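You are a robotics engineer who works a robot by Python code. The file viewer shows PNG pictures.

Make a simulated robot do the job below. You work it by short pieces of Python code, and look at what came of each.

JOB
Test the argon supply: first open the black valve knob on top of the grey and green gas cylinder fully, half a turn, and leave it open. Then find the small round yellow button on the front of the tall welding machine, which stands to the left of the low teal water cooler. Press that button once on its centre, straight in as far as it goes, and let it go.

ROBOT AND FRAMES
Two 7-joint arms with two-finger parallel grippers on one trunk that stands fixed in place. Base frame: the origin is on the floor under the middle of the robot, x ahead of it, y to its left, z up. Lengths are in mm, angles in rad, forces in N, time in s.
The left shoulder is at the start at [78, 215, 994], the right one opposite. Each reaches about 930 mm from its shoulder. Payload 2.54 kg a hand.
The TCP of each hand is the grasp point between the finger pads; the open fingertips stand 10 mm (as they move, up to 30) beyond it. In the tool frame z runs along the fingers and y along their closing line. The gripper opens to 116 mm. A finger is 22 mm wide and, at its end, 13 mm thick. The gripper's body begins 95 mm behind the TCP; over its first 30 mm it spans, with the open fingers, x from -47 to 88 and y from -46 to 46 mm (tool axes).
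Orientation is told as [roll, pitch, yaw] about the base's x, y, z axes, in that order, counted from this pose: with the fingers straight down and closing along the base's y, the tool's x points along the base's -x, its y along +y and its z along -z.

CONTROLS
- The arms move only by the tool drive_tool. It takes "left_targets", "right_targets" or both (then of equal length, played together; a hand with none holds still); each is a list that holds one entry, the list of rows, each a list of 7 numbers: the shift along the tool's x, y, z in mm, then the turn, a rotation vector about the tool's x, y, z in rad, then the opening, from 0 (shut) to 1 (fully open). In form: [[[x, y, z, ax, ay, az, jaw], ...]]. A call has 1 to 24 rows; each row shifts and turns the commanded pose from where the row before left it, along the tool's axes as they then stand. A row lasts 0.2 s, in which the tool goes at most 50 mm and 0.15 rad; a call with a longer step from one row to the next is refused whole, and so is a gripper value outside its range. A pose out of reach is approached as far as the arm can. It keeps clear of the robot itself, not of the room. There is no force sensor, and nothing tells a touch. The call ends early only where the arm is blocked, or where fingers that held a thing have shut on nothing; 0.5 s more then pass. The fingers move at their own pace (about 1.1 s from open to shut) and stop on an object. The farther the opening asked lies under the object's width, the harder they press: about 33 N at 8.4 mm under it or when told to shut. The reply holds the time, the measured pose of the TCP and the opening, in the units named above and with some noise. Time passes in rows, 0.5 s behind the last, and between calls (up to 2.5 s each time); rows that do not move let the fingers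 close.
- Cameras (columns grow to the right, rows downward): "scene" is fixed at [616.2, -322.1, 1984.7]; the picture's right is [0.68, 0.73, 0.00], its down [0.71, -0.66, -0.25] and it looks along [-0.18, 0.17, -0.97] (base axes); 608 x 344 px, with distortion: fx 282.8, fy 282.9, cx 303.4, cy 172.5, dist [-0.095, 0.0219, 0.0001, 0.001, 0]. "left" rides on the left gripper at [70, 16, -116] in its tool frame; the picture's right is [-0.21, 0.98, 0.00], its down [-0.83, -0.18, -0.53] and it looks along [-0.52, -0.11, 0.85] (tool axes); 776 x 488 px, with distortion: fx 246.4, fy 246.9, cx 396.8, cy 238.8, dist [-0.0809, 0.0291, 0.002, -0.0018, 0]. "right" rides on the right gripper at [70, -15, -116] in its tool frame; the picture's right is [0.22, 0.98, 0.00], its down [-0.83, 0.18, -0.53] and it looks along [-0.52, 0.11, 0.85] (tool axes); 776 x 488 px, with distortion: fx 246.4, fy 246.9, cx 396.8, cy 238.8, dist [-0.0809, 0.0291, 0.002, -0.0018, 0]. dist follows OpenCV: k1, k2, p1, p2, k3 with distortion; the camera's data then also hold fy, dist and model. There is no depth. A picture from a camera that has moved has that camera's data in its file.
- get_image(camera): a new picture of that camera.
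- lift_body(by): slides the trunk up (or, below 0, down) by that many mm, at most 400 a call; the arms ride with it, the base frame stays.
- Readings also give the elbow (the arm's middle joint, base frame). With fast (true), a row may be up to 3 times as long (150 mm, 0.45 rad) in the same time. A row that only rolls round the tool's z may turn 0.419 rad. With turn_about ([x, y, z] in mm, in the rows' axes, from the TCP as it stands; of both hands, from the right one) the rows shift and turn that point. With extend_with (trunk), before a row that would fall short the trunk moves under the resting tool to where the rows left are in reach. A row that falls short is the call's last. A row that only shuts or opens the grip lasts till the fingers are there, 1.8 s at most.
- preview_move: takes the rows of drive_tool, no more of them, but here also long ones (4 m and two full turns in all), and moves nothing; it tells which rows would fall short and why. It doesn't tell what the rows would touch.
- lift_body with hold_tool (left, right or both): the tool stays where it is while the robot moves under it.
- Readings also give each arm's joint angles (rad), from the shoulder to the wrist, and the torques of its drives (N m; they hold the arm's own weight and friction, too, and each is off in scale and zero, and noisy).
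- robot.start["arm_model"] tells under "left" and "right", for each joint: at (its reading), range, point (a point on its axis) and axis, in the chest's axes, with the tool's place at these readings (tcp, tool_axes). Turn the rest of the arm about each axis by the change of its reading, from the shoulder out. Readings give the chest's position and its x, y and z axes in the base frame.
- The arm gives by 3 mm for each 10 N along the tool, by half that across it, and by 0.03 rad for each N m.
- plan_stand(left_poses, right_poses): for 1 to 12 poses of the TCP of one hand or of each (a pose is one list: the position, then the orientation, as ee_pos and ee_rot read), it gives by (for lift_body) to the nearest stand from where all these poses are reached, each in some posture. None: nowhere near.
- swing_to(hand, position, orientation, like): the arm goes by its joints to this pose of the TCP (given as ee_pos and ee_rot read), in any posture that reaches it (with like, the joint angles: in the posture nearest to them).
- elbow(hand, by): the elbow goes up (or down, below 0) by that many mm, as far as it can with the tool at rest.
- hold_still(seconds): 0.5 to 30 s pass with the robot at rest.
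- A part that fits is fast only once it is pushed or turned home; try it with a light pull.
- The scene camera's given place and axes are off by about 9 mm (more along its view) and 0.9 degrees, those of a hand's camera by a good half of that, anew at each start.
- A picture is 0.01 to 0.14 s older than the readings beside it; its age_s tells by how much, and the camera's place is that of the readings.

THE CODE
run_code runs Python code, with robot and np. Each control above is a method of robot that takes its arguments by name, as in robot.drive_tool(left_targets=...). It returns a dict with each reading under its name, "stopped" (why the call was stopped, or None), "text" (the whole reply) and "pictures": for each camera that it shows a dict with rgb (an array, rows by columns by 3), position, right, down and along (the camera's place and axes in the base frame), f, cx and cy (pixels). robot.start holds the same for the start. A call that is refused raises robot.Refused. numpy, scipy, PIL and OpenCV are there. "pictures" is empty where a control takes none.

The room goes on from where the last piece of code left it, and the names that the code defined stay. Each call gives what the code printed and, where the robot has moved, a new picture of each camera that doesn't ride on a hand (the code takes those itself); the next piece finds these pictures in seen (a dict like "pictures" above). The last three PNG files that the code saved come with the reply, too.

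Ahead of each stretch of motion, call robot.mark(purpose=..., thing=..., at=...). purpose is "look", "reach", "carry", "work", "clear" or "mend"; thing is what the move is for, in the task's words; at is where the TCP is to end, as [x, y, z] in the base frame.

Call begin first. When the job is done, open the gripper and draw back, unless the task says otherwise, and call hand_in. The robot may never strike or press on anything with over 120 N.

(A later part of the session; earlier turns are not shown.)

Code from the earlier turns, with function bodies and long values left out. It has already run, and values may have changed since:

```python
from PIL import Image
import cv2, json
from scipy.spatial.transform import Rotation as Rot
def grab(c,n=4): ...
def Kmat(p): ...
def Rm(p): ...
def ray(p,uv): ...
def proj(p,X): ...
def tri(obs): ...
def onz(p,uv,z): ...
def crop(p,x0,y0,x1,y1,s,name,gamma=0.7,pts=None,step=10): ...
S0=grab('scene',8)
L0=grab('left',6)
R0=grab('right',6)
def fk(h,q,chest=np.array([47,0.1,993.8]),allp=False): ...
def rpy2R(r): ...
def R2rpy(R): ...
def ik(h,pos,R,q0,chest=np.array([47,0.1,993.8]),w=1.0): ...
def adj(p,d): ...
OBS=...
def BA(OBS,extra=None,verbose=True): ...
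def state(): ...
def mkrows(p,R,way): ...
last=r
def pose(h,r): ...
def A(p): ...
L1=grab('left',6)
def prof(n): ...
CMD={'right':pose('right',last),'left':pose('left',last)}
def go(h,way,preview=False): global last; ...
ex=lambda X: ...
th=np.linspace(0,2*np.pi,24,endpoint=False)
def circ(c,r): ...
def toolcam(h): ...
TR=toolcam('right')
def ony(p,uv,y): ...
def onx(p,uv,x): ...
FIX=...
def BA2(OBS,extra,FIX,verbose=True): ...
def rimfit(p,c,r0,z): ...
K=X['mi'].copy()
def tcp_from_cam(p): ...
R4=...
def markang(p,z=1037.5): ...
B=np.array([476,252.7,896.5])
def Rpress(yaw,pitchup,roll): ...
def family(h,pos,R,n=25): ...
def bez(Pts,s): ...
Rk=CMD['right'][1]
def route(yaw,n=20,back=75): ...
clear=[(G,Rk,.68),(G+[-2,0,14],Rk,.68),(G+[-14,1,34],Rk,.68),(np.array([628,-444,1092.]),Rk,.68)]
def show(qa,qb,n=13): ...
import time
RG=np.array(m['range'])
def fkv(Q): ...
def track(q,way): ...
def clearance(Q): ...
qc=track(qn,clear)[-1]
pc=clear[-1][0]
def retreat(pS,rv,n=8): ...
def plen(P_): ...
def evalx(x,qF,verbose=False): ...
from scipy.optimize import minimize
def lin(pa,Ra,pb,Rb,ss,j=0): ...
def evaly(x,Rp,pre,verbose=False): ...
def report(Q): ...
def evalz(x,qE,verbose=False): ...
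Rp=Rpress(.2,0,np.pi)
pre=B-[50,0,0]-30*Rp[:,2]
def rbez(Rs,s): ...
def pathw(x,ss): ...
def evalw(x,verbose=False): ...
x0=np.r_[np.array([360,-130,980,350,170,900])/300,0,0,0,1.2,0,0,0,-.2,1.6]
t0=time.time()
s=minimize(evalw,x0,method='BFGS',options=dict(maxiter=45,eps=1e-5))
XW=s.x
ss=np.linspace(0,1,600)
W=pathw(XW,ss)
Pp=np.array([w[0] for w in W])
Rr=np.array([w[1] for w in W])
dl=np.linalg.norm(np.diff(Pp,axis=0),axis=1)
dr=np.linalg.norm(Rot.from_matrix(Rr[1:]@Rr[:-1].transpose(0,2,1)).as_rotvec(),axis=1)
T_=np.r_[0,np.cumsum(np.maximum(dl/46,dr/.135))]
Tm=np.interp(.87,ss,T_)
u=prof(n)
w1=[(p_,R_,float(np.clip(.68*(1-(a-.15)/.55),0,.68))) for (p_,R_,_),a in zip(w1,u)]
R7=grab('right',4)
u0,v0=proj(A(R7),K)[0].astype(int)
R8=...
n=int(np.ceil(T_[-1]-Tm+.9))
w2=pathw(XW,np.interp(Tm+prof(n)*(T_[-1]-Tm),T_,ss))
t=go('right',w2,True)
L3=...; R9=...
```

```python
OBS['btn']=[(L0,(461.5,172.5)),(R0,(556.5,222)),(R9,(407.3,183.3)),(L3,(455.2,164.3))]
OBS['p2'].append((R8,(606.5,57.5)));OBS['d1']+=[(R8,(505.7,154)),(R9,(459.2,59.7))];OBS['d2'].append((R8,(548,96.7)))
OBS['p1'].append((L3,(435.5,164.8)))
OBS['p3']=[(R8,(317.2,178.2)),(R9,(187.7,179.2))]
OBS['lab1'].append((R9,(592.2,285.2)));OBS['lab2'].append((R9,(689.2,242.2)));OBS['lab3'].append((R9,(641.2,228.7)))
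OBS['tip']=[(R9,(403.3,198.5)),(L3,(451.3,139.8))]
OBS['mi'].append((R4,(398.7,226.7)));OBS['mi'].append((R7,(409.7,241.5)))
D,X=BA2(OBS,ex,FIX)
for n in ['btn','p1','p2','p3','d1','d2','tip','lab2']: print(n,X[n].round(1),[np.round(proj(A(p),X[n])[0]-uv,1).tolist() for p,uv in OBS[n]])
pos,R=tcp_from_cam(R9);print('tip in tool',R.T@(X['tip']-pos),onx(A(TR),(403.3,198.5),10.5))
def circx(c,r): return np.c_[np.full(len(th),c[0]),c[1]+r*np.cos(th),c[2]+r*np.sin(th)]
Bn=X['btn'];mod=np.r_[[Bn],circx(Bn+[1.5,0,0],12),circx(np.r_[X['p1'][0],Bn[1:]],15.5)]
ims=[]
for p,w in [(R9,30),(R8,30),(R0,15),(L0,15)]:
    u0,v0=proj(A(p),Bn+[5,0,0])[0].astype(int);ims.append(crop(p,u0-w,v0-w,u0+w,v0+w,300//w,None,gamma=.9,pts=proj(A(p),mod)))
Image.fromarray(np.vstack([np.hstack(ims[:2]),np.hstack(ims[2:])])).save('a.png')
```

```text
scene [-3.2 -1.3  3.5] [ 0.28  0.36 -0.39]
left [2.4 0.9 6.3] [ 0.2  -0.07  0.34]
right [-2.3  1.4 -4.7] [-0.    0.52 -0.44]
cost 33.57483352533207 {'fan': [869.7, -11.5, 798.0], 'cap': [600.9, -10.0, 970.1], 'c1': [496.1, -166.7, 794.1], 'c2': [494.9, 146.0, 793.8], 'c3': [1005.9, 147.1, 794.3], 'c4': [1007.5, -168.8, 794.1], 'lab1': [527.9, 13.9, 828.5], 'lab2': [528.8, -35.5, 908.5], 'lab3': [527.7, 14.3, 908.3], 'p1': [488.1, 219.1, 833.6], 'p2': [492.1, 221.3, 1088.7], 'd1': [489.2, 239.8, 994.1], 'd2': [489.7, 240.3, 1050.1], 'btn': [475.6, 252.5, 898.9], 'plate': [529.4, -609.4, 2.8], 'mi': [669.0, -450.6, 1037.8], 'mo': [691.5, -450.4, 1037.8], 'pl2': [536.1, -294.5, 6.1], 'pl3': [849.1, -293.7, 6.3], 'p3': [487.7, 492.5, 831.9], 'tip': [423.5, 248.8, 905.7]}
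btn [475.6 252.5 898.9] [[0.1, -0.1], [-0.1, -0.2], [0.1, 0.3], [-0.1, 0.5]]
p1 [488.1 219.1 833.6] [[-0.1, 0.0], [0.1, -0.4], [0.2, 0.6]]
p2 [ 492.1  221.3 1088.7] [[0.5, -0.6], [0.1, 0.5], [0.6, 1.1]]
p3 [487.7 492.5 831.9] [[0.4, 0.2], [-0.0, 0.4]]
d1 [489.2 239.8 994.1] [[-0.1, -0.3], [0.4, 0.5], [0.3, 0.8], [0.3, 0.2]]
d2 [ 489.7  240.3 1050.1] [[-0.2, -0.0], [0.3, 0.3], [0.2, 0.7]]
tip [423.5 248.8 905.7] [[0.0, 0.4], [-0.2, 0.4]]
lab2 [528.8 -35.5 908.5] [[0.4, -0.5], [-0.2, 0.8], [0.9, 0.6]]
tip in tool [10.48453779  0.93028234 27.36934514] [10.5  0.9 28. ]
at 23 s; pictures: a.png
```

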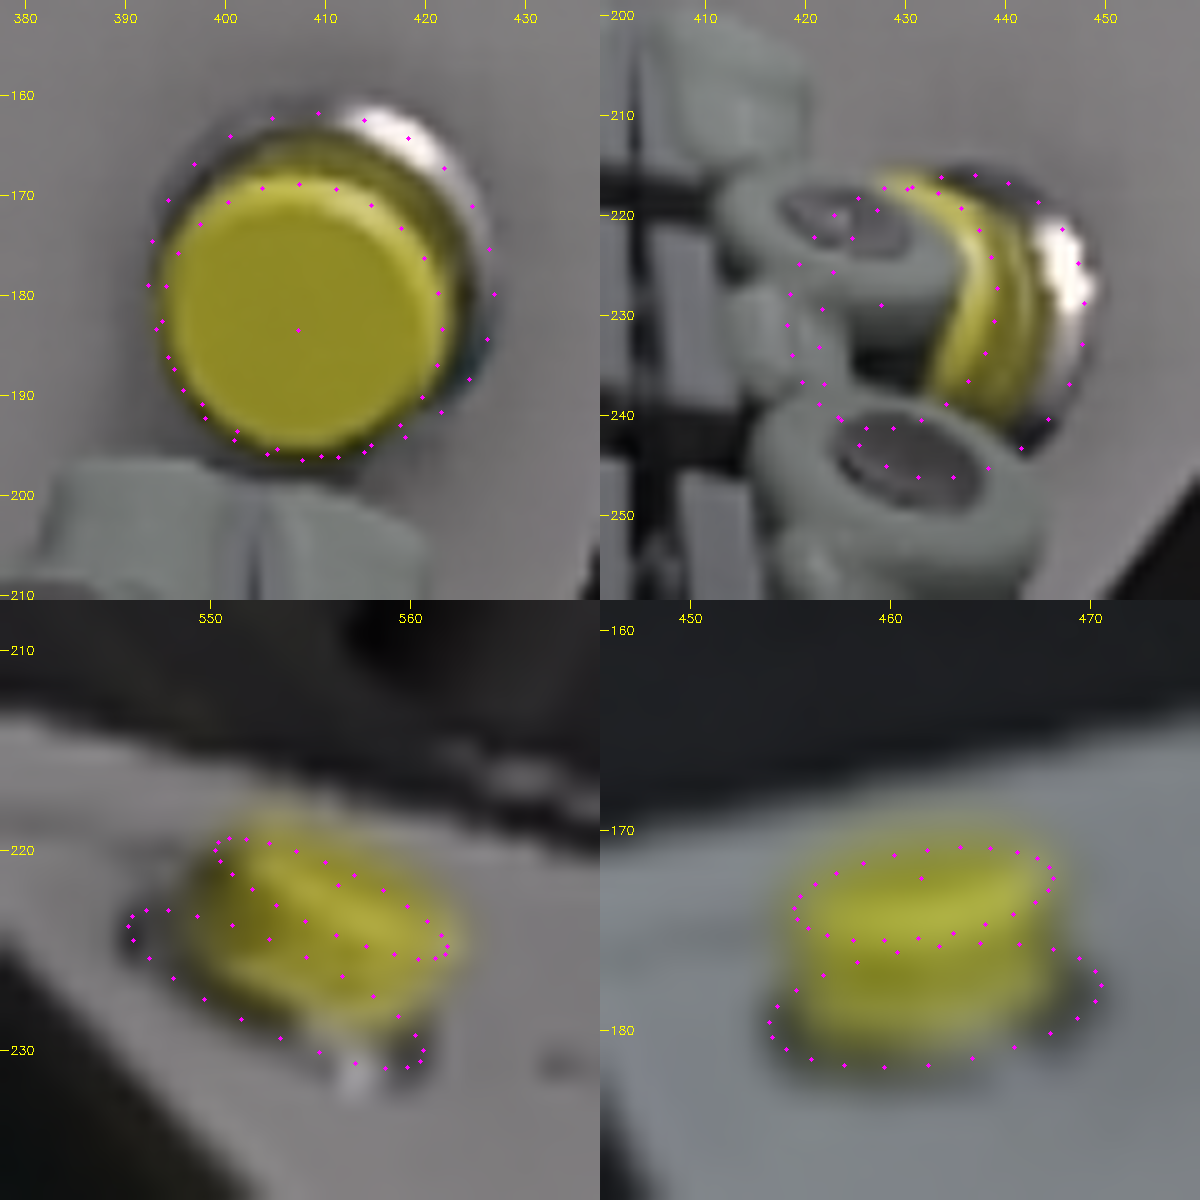

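```python
Bn=np.array([475.3,252.4,899.2]);TIP=28.
off=CMD['right'][0]-tcp_from_cam(R9)[0];print(off)
for yaw in [0,.02,.04,.06,.08,.1]:
    Rq=Rpress(yaw,0,np.pi);a=Bn+off+[-14,1.5,0]-TIP*Rq[:,2]
    way=lin(*CMD['right'],a,Rq,prof(4))+[(a+[25,0,0],Rq,0)]
    print(yaw,go('right',way,True),track(np.array(last['right_joint angles']),way)[-2].round(2))
```

```text
[0.08274001 2.46475931 1.34425026]
0 every row is in reach [ 0.62 -0.39 -1.54  1.6  -1.   -1.79 -1.94]
0.02 every row is in reach [ 0.62 -0.38 -1.55  1.62 -0.99 -1.78 -1.94]
0.04 every row is in reach [ 0.62 -0.37 -1.55  1.64 -0.98 -1.76 -1.94]
0.06 every row is in reach [ 0.63 -0.35 -1.55  1.66 -0.97 -1.75 -1.95]
0.08 every row is in reach [ 0.63 -0.34 -1.55  1.68 -0.96 -1.74 -1.95]
0.1 every row is in reach [ 0.63 -0.32 -1.55  1.7  -0.95 -1.72 -1.95]
at 23 s; pictures: scene
```

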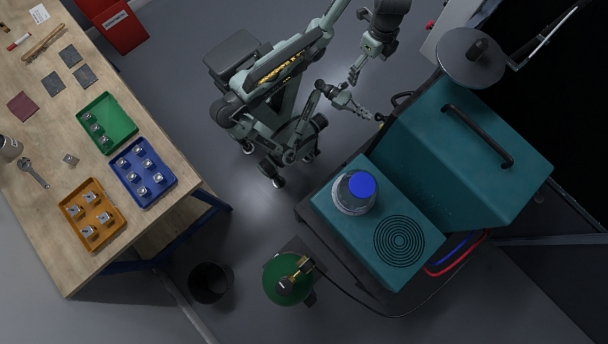

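```python
Rq=Rpress(.02,0,np.pi);a=Bn+off*.8+[-18,.3,0]-TIP*Rq[:,2]
robot.mark(purpose='reach',thing='yellow button on the welding machine',at=[429,252,899])
go('right',lin(*CMD['right'],a,Rq,prof(4)))
def look(tag):
    Rr_=grab('right',6);Rr_['cam']='right';Ll=grab('left',8);Ll['cam']='left'
    pos,R=tcp_from_cam(Rr_);print('cmd',CMD['right'][0].round(1),'tcp',pos.round(1),'z',R[:,2].round(3),'tip',(pos+TIP*R[:,2]).round(1))
    crop(Rr_,360,150,450,240,11,'b.png',pts=proj(A(Rr_),np.r_[[Bn],circx(Bn+[1.5,0,0],12.2),circx(np.r_[488,Bn[1:]],16)]),gamma=.9)
    crop(Ll,425,125,485,185,16,'c.png',gamma=.9)
    return Rr_,Ll
R10,L4=look('pre')
```

```text
time_s: 24.0
right_ee_pos: [429.8, 252.7, 899.8]
right_ee_rot: [3.046, 1.568, -0.074]
right_grip_width: 0.2
right_joint angles: [0.553, -0.377, -1.518, 1.635, -1.056, -1.731, -1.977]
right_joint torques: [7.24, -13.72, 3.84, 3.13, -1.7, 0.46, -0.07]
right_elbow: [243.5, -67.6, 780.5]
right joints allow a turn about the tool's z of: [1.047, -1.222]
trunk travel left (down, up): [-288.0, 1.0]
chest position: [48.9, 0.5, 1052.3]
chest axes: [[1.0, 0.0, 0.0], [0.0, 1.0, 0.0001], [0.0, -0.0001, 1.0]]
cmd [429.4 254.1 900.3] tcp [429.3 252.8 899.5] z [1.    0.02  0.002] tip [457.3 253.4 899.6]
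at 24 s; pictures: scene, b.png, c.png
```

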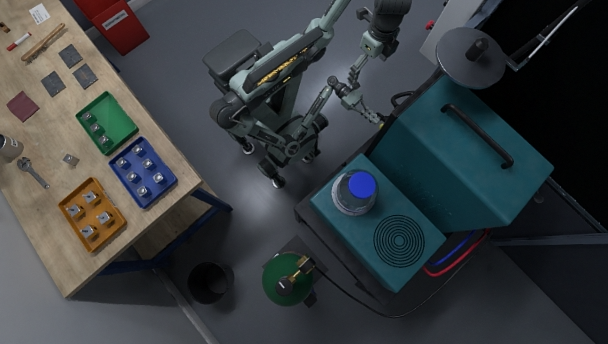

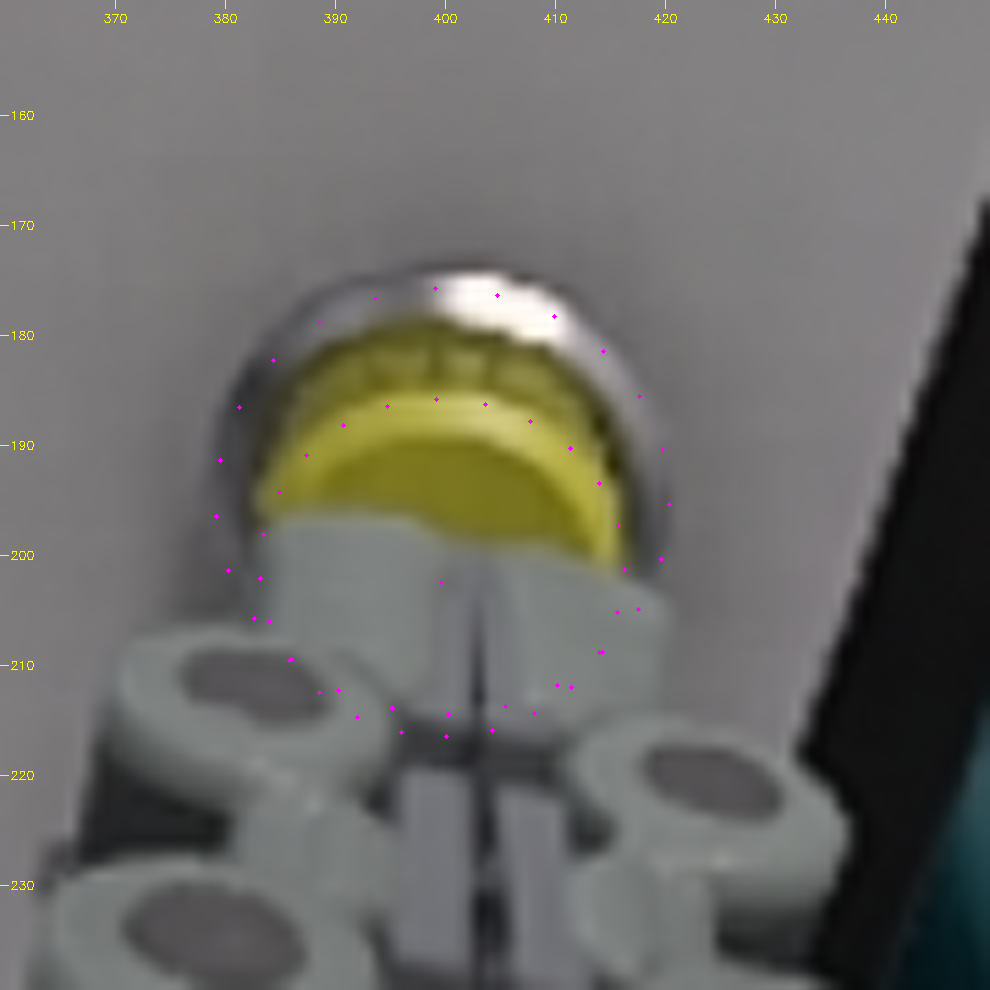

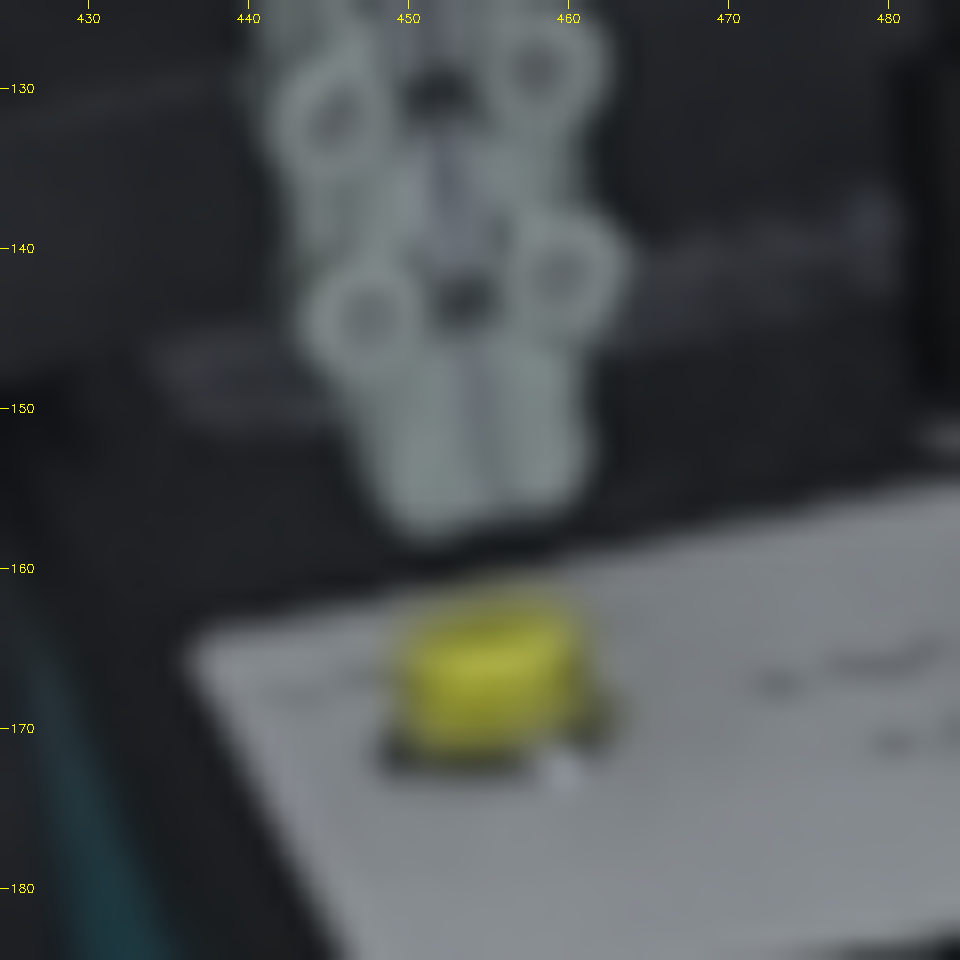

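```python
robot.mark(purpose='work',thing='yellow button on the welding machine',at=[455,252,899])
a=CMD['right'][0].copy();tq0=np.array(last['right_joint torques'])
go('right',[(a+[d,-.4,0],Rq,0) for d in [7,14,19,23,26.5,29]])
print('dtorque',np.array(last['right_joint torques'])-tq0)
p,R,pts,axs=[v[0] for v in fkv(np.array(last['right_joint angles']))];print('Nm per N along x',(np.cross(axs,p-pts)[:,0]/1000).round(3))
R11,L5=look('in')
```

```text
time_s: 25.4
right_ee_pos: [453.0, 252.3, 900.0]
right_ee_rot: [2.078, 1.572, -1.04]
right_grip_width: 0.2
right_joint angles: [0.578, -0.367, -1.475, 1.609, -1.026, -1.688, -1.967]
right_joint torques: [11.38, -11.83, 7.86, 1.9, -1.69, 1.64, -0.08]
right_elbow: [252.3, -69.0, 786.8]
right joints allow a turn about the tool's z of: [1.571, -1.396]
trunk travel left (down, up): [-288.0, 1.0]
chest position: [46.6, -0.5, 1051.3]
chest axes: [[1.0, 0.0, 0.0013], [0.0, 1.0, 0.0003], [-0.0013, -0.0003, 1.0]]
dtorque [ 4.14  1.89  4.02 -1.23  0.01  1.18 -0.01]
Nm per N along x [ 0.153  0.256  0.311 -0.177 -0.002 -0.004  0.   ]
cmd [458.4 253.7 900.3] tcp [452.3 253.  899.2] z [1.    0.022 0.   ] tip [480.3 253.6 899.2]
at 25 s; pictures: scene, b.png, c.png
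```

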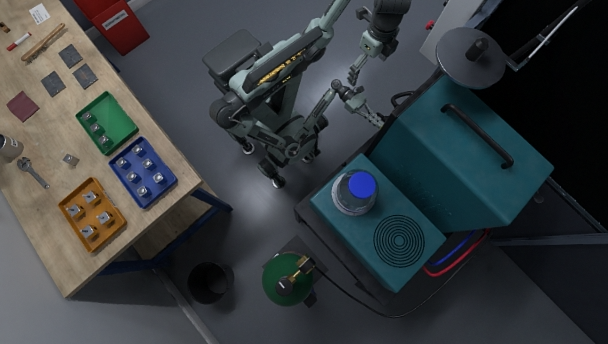

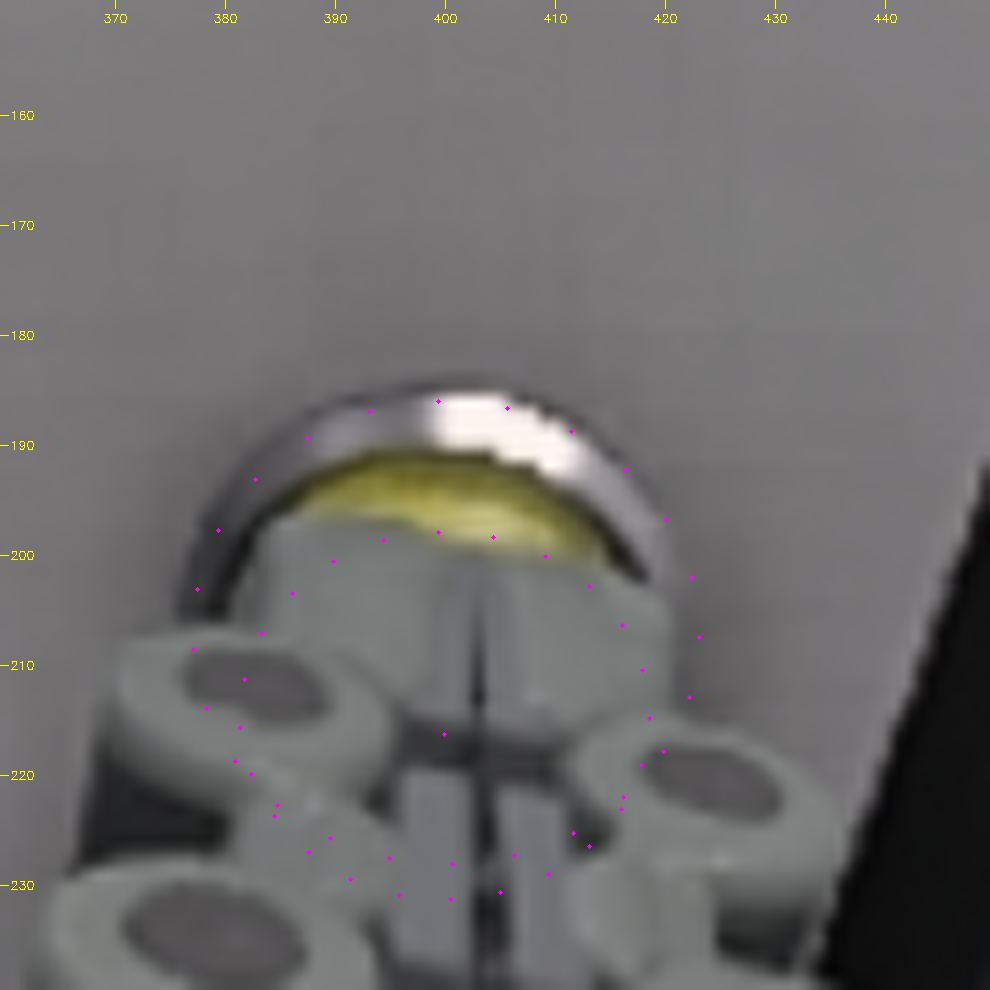

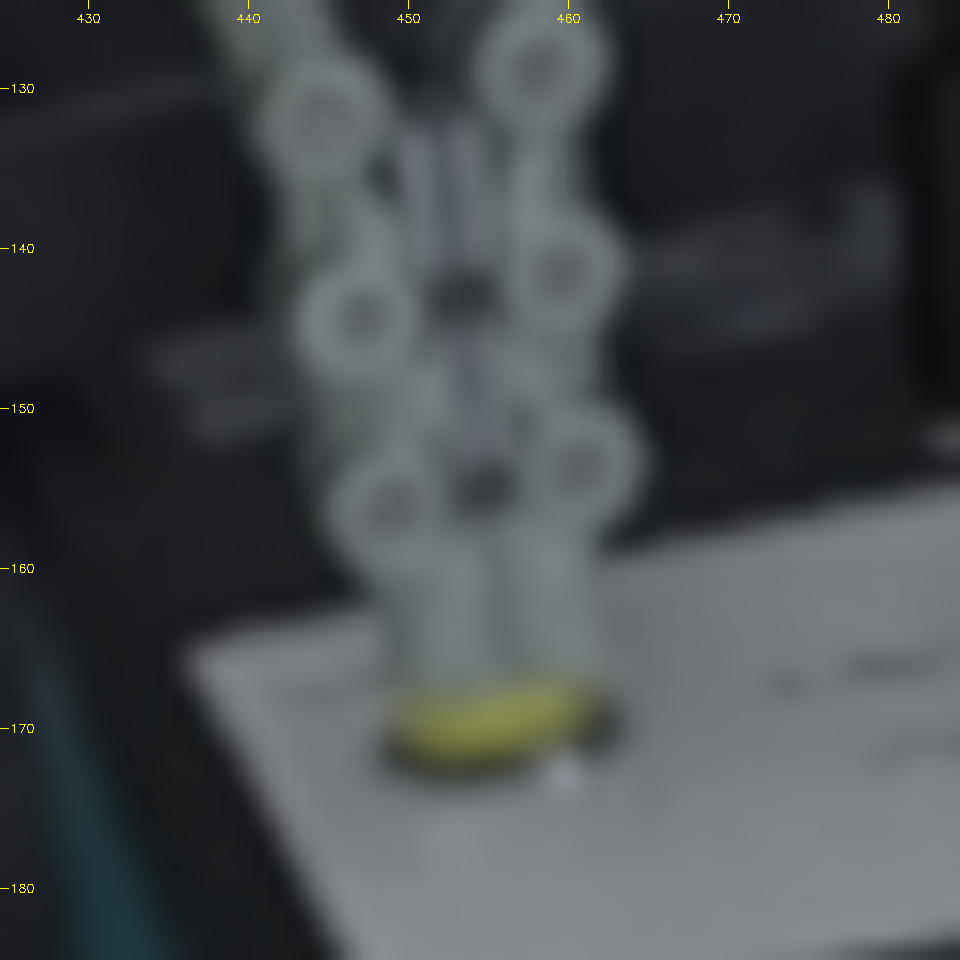

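```python
go('right',[(a+[33,-.4,0],Rq,0)])
R12,L6=look('in2')
def shift(p,q,x0,y0,x1,y1):
    A_=p['rgb'][y0:y1,x0:x1].mean(2).astype(np.float32);B_=q['rgb'][y0:y1,x0:x1].mean(2).astype(np.float32)
    return cv2.findTransformECC(A_,B_,np.eye(2,3,dtype=np.float32),cv2.MOTION_TRANSLATION,(3,200,1e-7),None,1)[1][:,2].round(2)
print('finger',shift(L5,L6,438,118,466,158),'panel',shift(L5,L6,470,140,560,185),'own cam',shift(R11,R12,370,175,430,194))
```

```text
time_s: 25.9
right_ee_pos: [453.2, 252.3, 900.0]
right_ee_rot: [0.354, 1.57, -2.765]
right_grip_width: 0.2
right_joint angles: [0.578, -0.367, -1.473, 1.609, -1.025, -1.686, -1.965]
right_joint torques: [12.1, -10.13, 10.09, 1.43, -1.89, 1.75, -0.09]
right_elbow: [252.3, -69.0, 786.8]
right joints allow a turn about the tool's z of: [1.745, -1.396]
trunk travel left (down, up): [-288.0, 1.0]
chest position: [46.1, -0.6, 1051.3]
chest axes: [[1.0, 0.0, 0.002], [0.0, 1.0, 0.0003], [-0.002, -0.0003, 1.0]]
cmd [462.4 253.7 900.3] tcp [452.4 253.  899.3] z [ 1.     0.022 -0.001] tip [480.4 253.6 899.3]
finger [0.12 0.31] panel [0.05 0.18] own cam [-0.09  0.07]
at 26 s; pictures: scene, b.png, c.png
```

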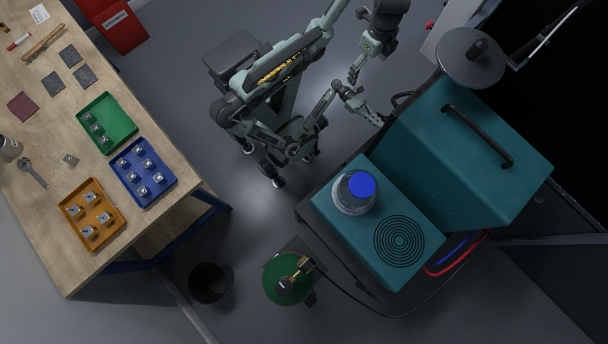

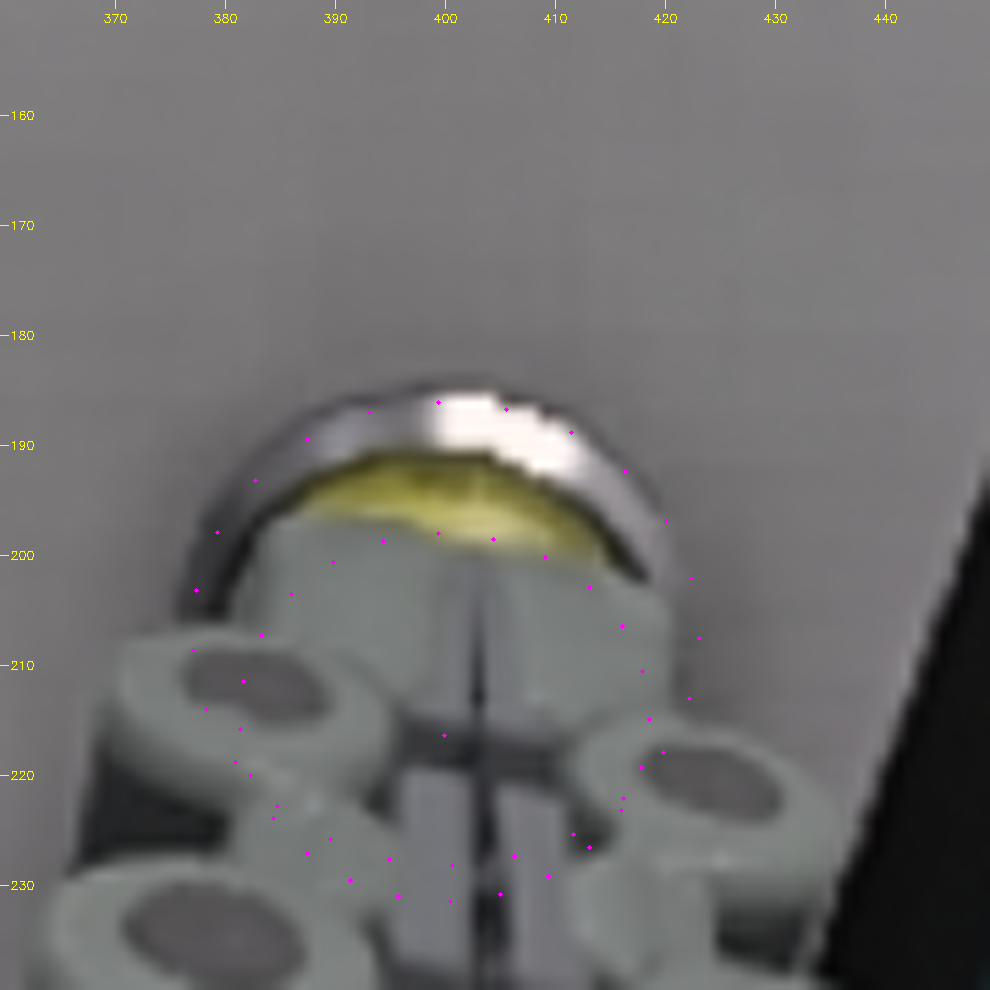

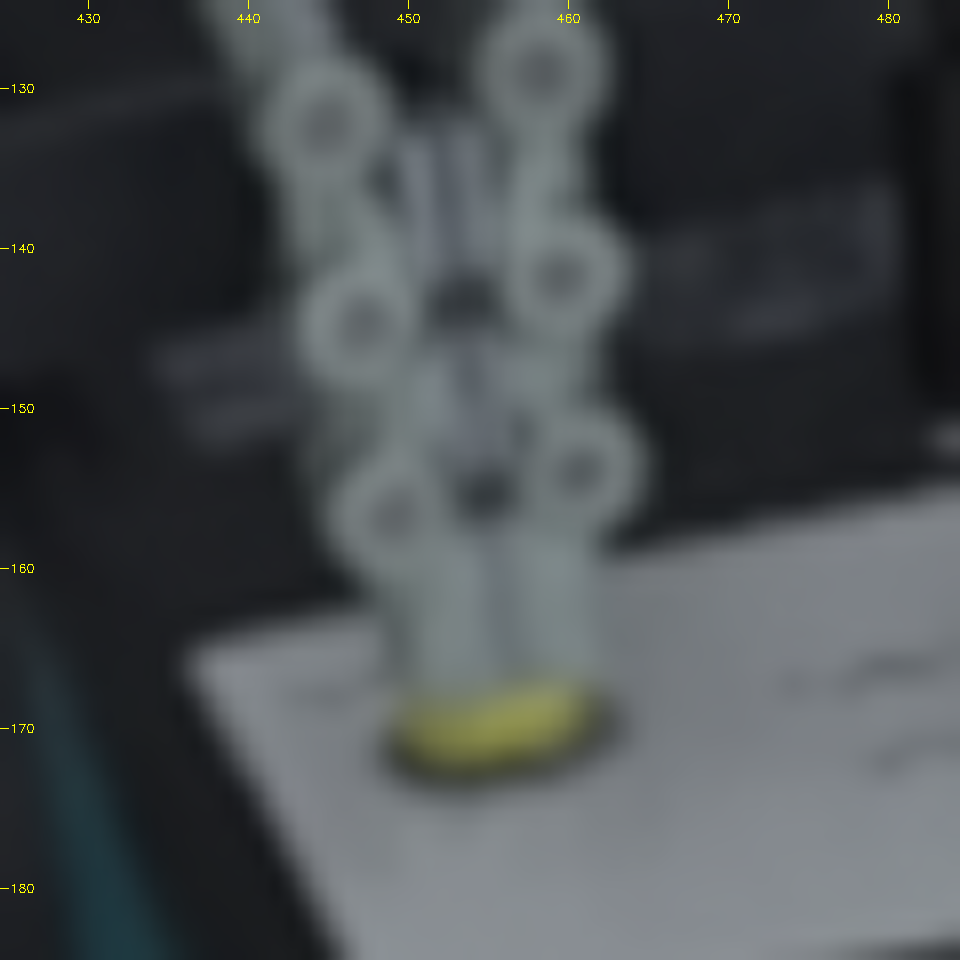

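```python
c0=CMD['right'][0].copy();pe=np.array([378,190,903.]);Re=Rpress(.78,0,np.pi)
way=[(c0-[d,0,0],Rq,0) for d in [10,24,38]]
s0=way[-1][0]
for s in [.12,.29,.47,.65,.82,.94,1]:
    way.append((bez([s0,s0+[-32,-4,0],pe],s),Rpress(.02+.76*s,0,np.pi),float(np.clip((s-.12)/.82,0,1))))
Q=track(np.array(last['right_joint angles']),way);print({n:int(v[3:].min()) for n,v in clearance(Q).items()})
t=go('right',way,True);print(t)
if 'every row' in t:
    robot.mark(purpose='clear',thing='yellow button on the welding machine',at=[float(v) for v in pe])
    go('right',way)
    R13=grab('right',4);R13['cam']='right';L7=grab('left',6);S1=grab('scene',8)
    crop(R13,0,0,776,488,2,'a.png',step=50)
    Image.fromarray(np.hstack([crop(S0,255,245,325,315,8,None),crop(S1,255,245,325,315,8,None)])).save('b.png')
    Image.fromarray(np.vstack([crop(L1,420,125,600,190,7,None),crop(L7,420,125,600,190,7,None)])).save('c.png')
```

```text
{'cooler': 118, 'cart': 235, 'welder': 34, 'wknobs': 39, 'cables': 106, 'bench': 161, 'trunk': 17, 'head': 211, 'box': 190, 'bottle': 173, 'cyl': 246, 'knob': 320, 'gauge': 310, 'lhand': 260, 'lsh': 61}
every row is in reach
time_s: 28.3
right_ee_pos: [377.9, 188.7, 901.2]
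right_ee_rot: [1.553, 1.569, -0.805]
right_grip_width: 115.9
right_joint angles: [0.703, 0.26, -1.552, 2.325, -0.614, -1.143, -1.991]
right_joint torques: [9.07, -4.37, 6.06, 3.0, -1.4, 0.63, -0.1]
right_elbow: [300.2, -286.4, 791.4]
right joints allow a turn about the tool's z of: [2.443, -2.443]
trunk travel left (down, up): [-288.0, 1.0]
chest position: [46.9, 0.2, 1052.0]
chest axes: [[1.0, 0.0, 0.0001], [0.0, 1.0, -0.0001], [-0.0001, 0.0001, 1.0]]
at 28 s; pictures: scene, a.png, b.png, c.png
```

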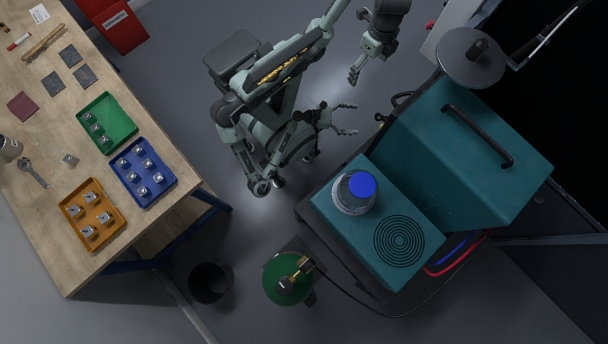

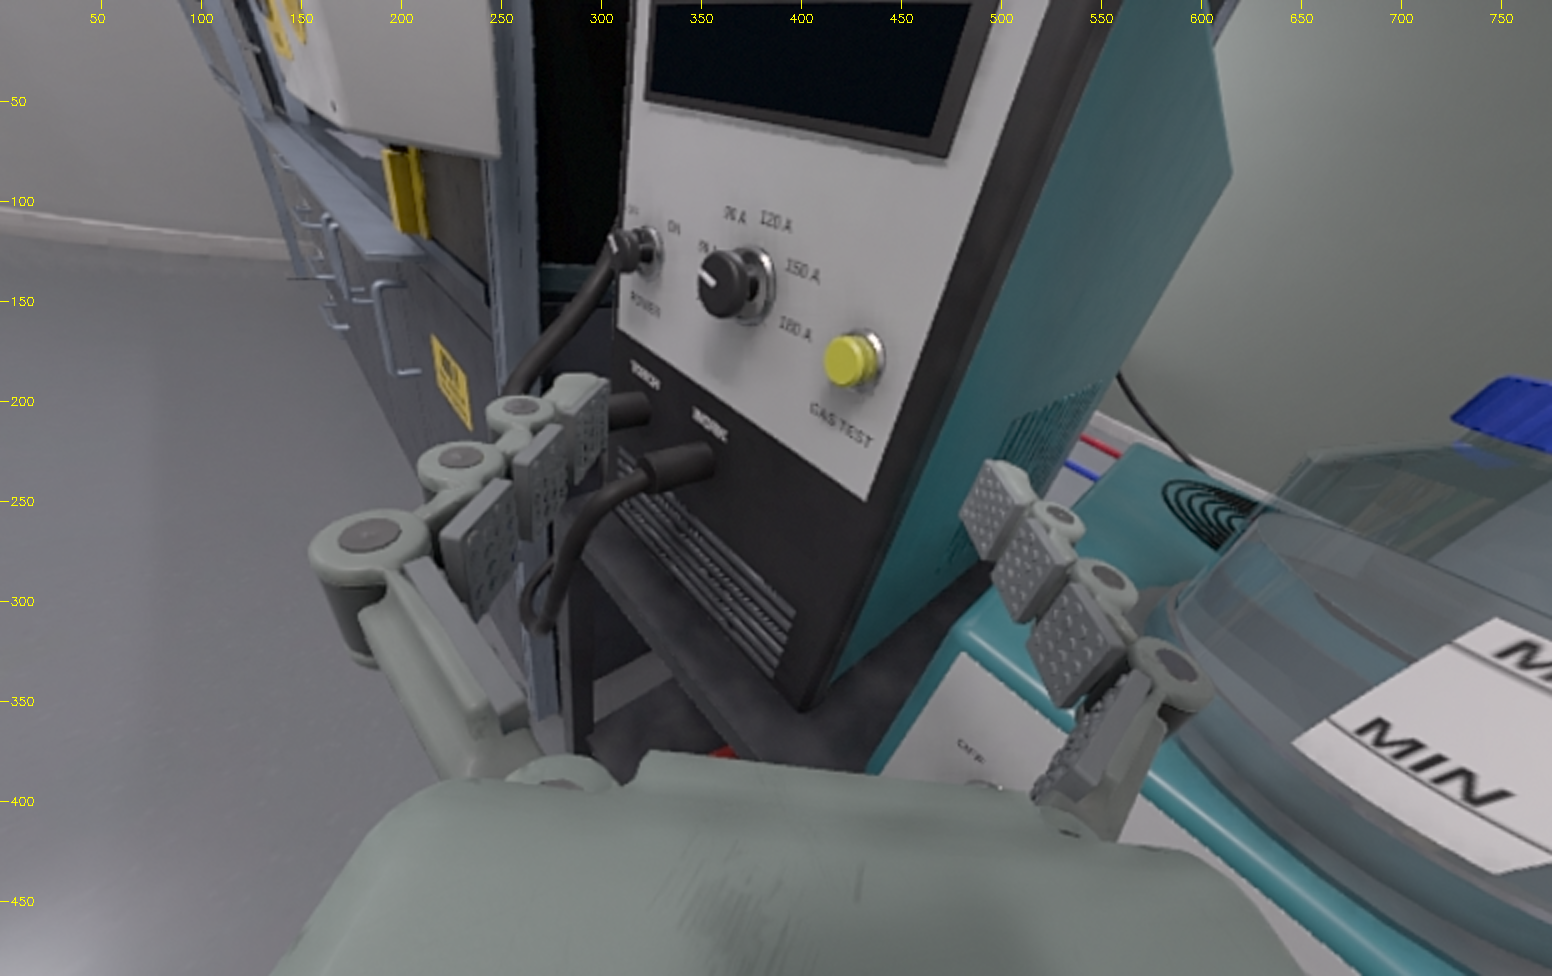

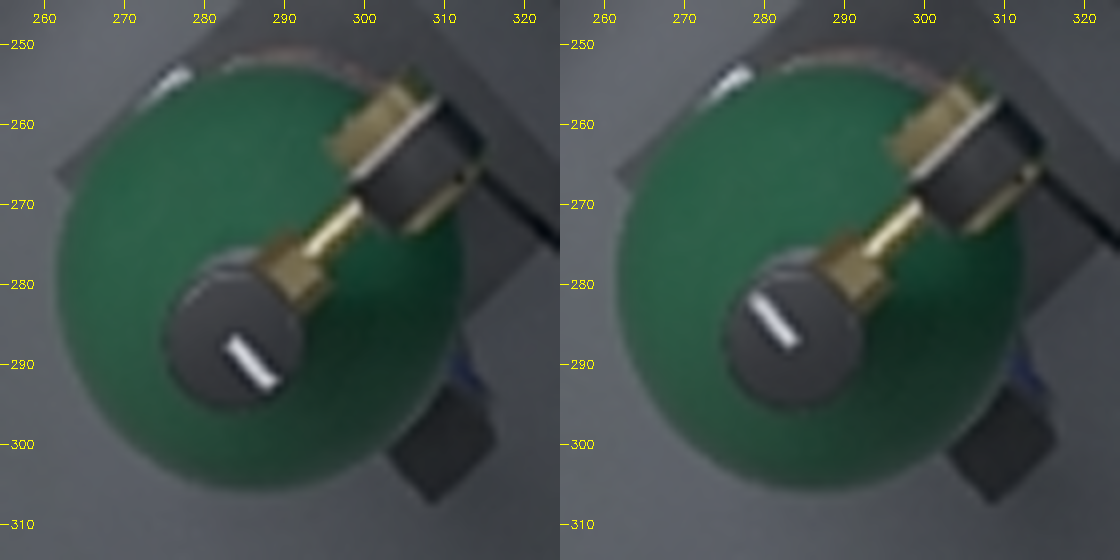

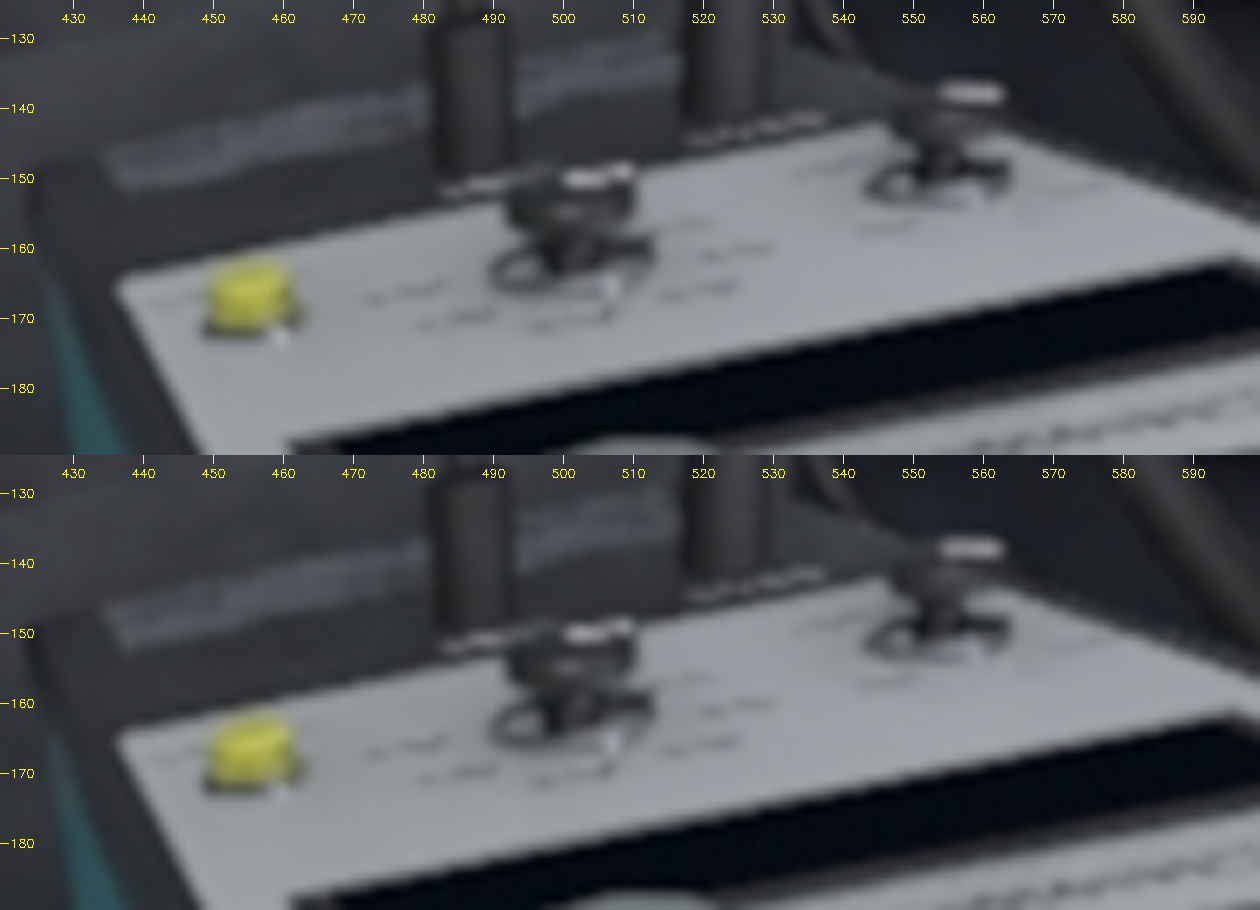

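Request:
hand_in()

```text
Handed in.
```

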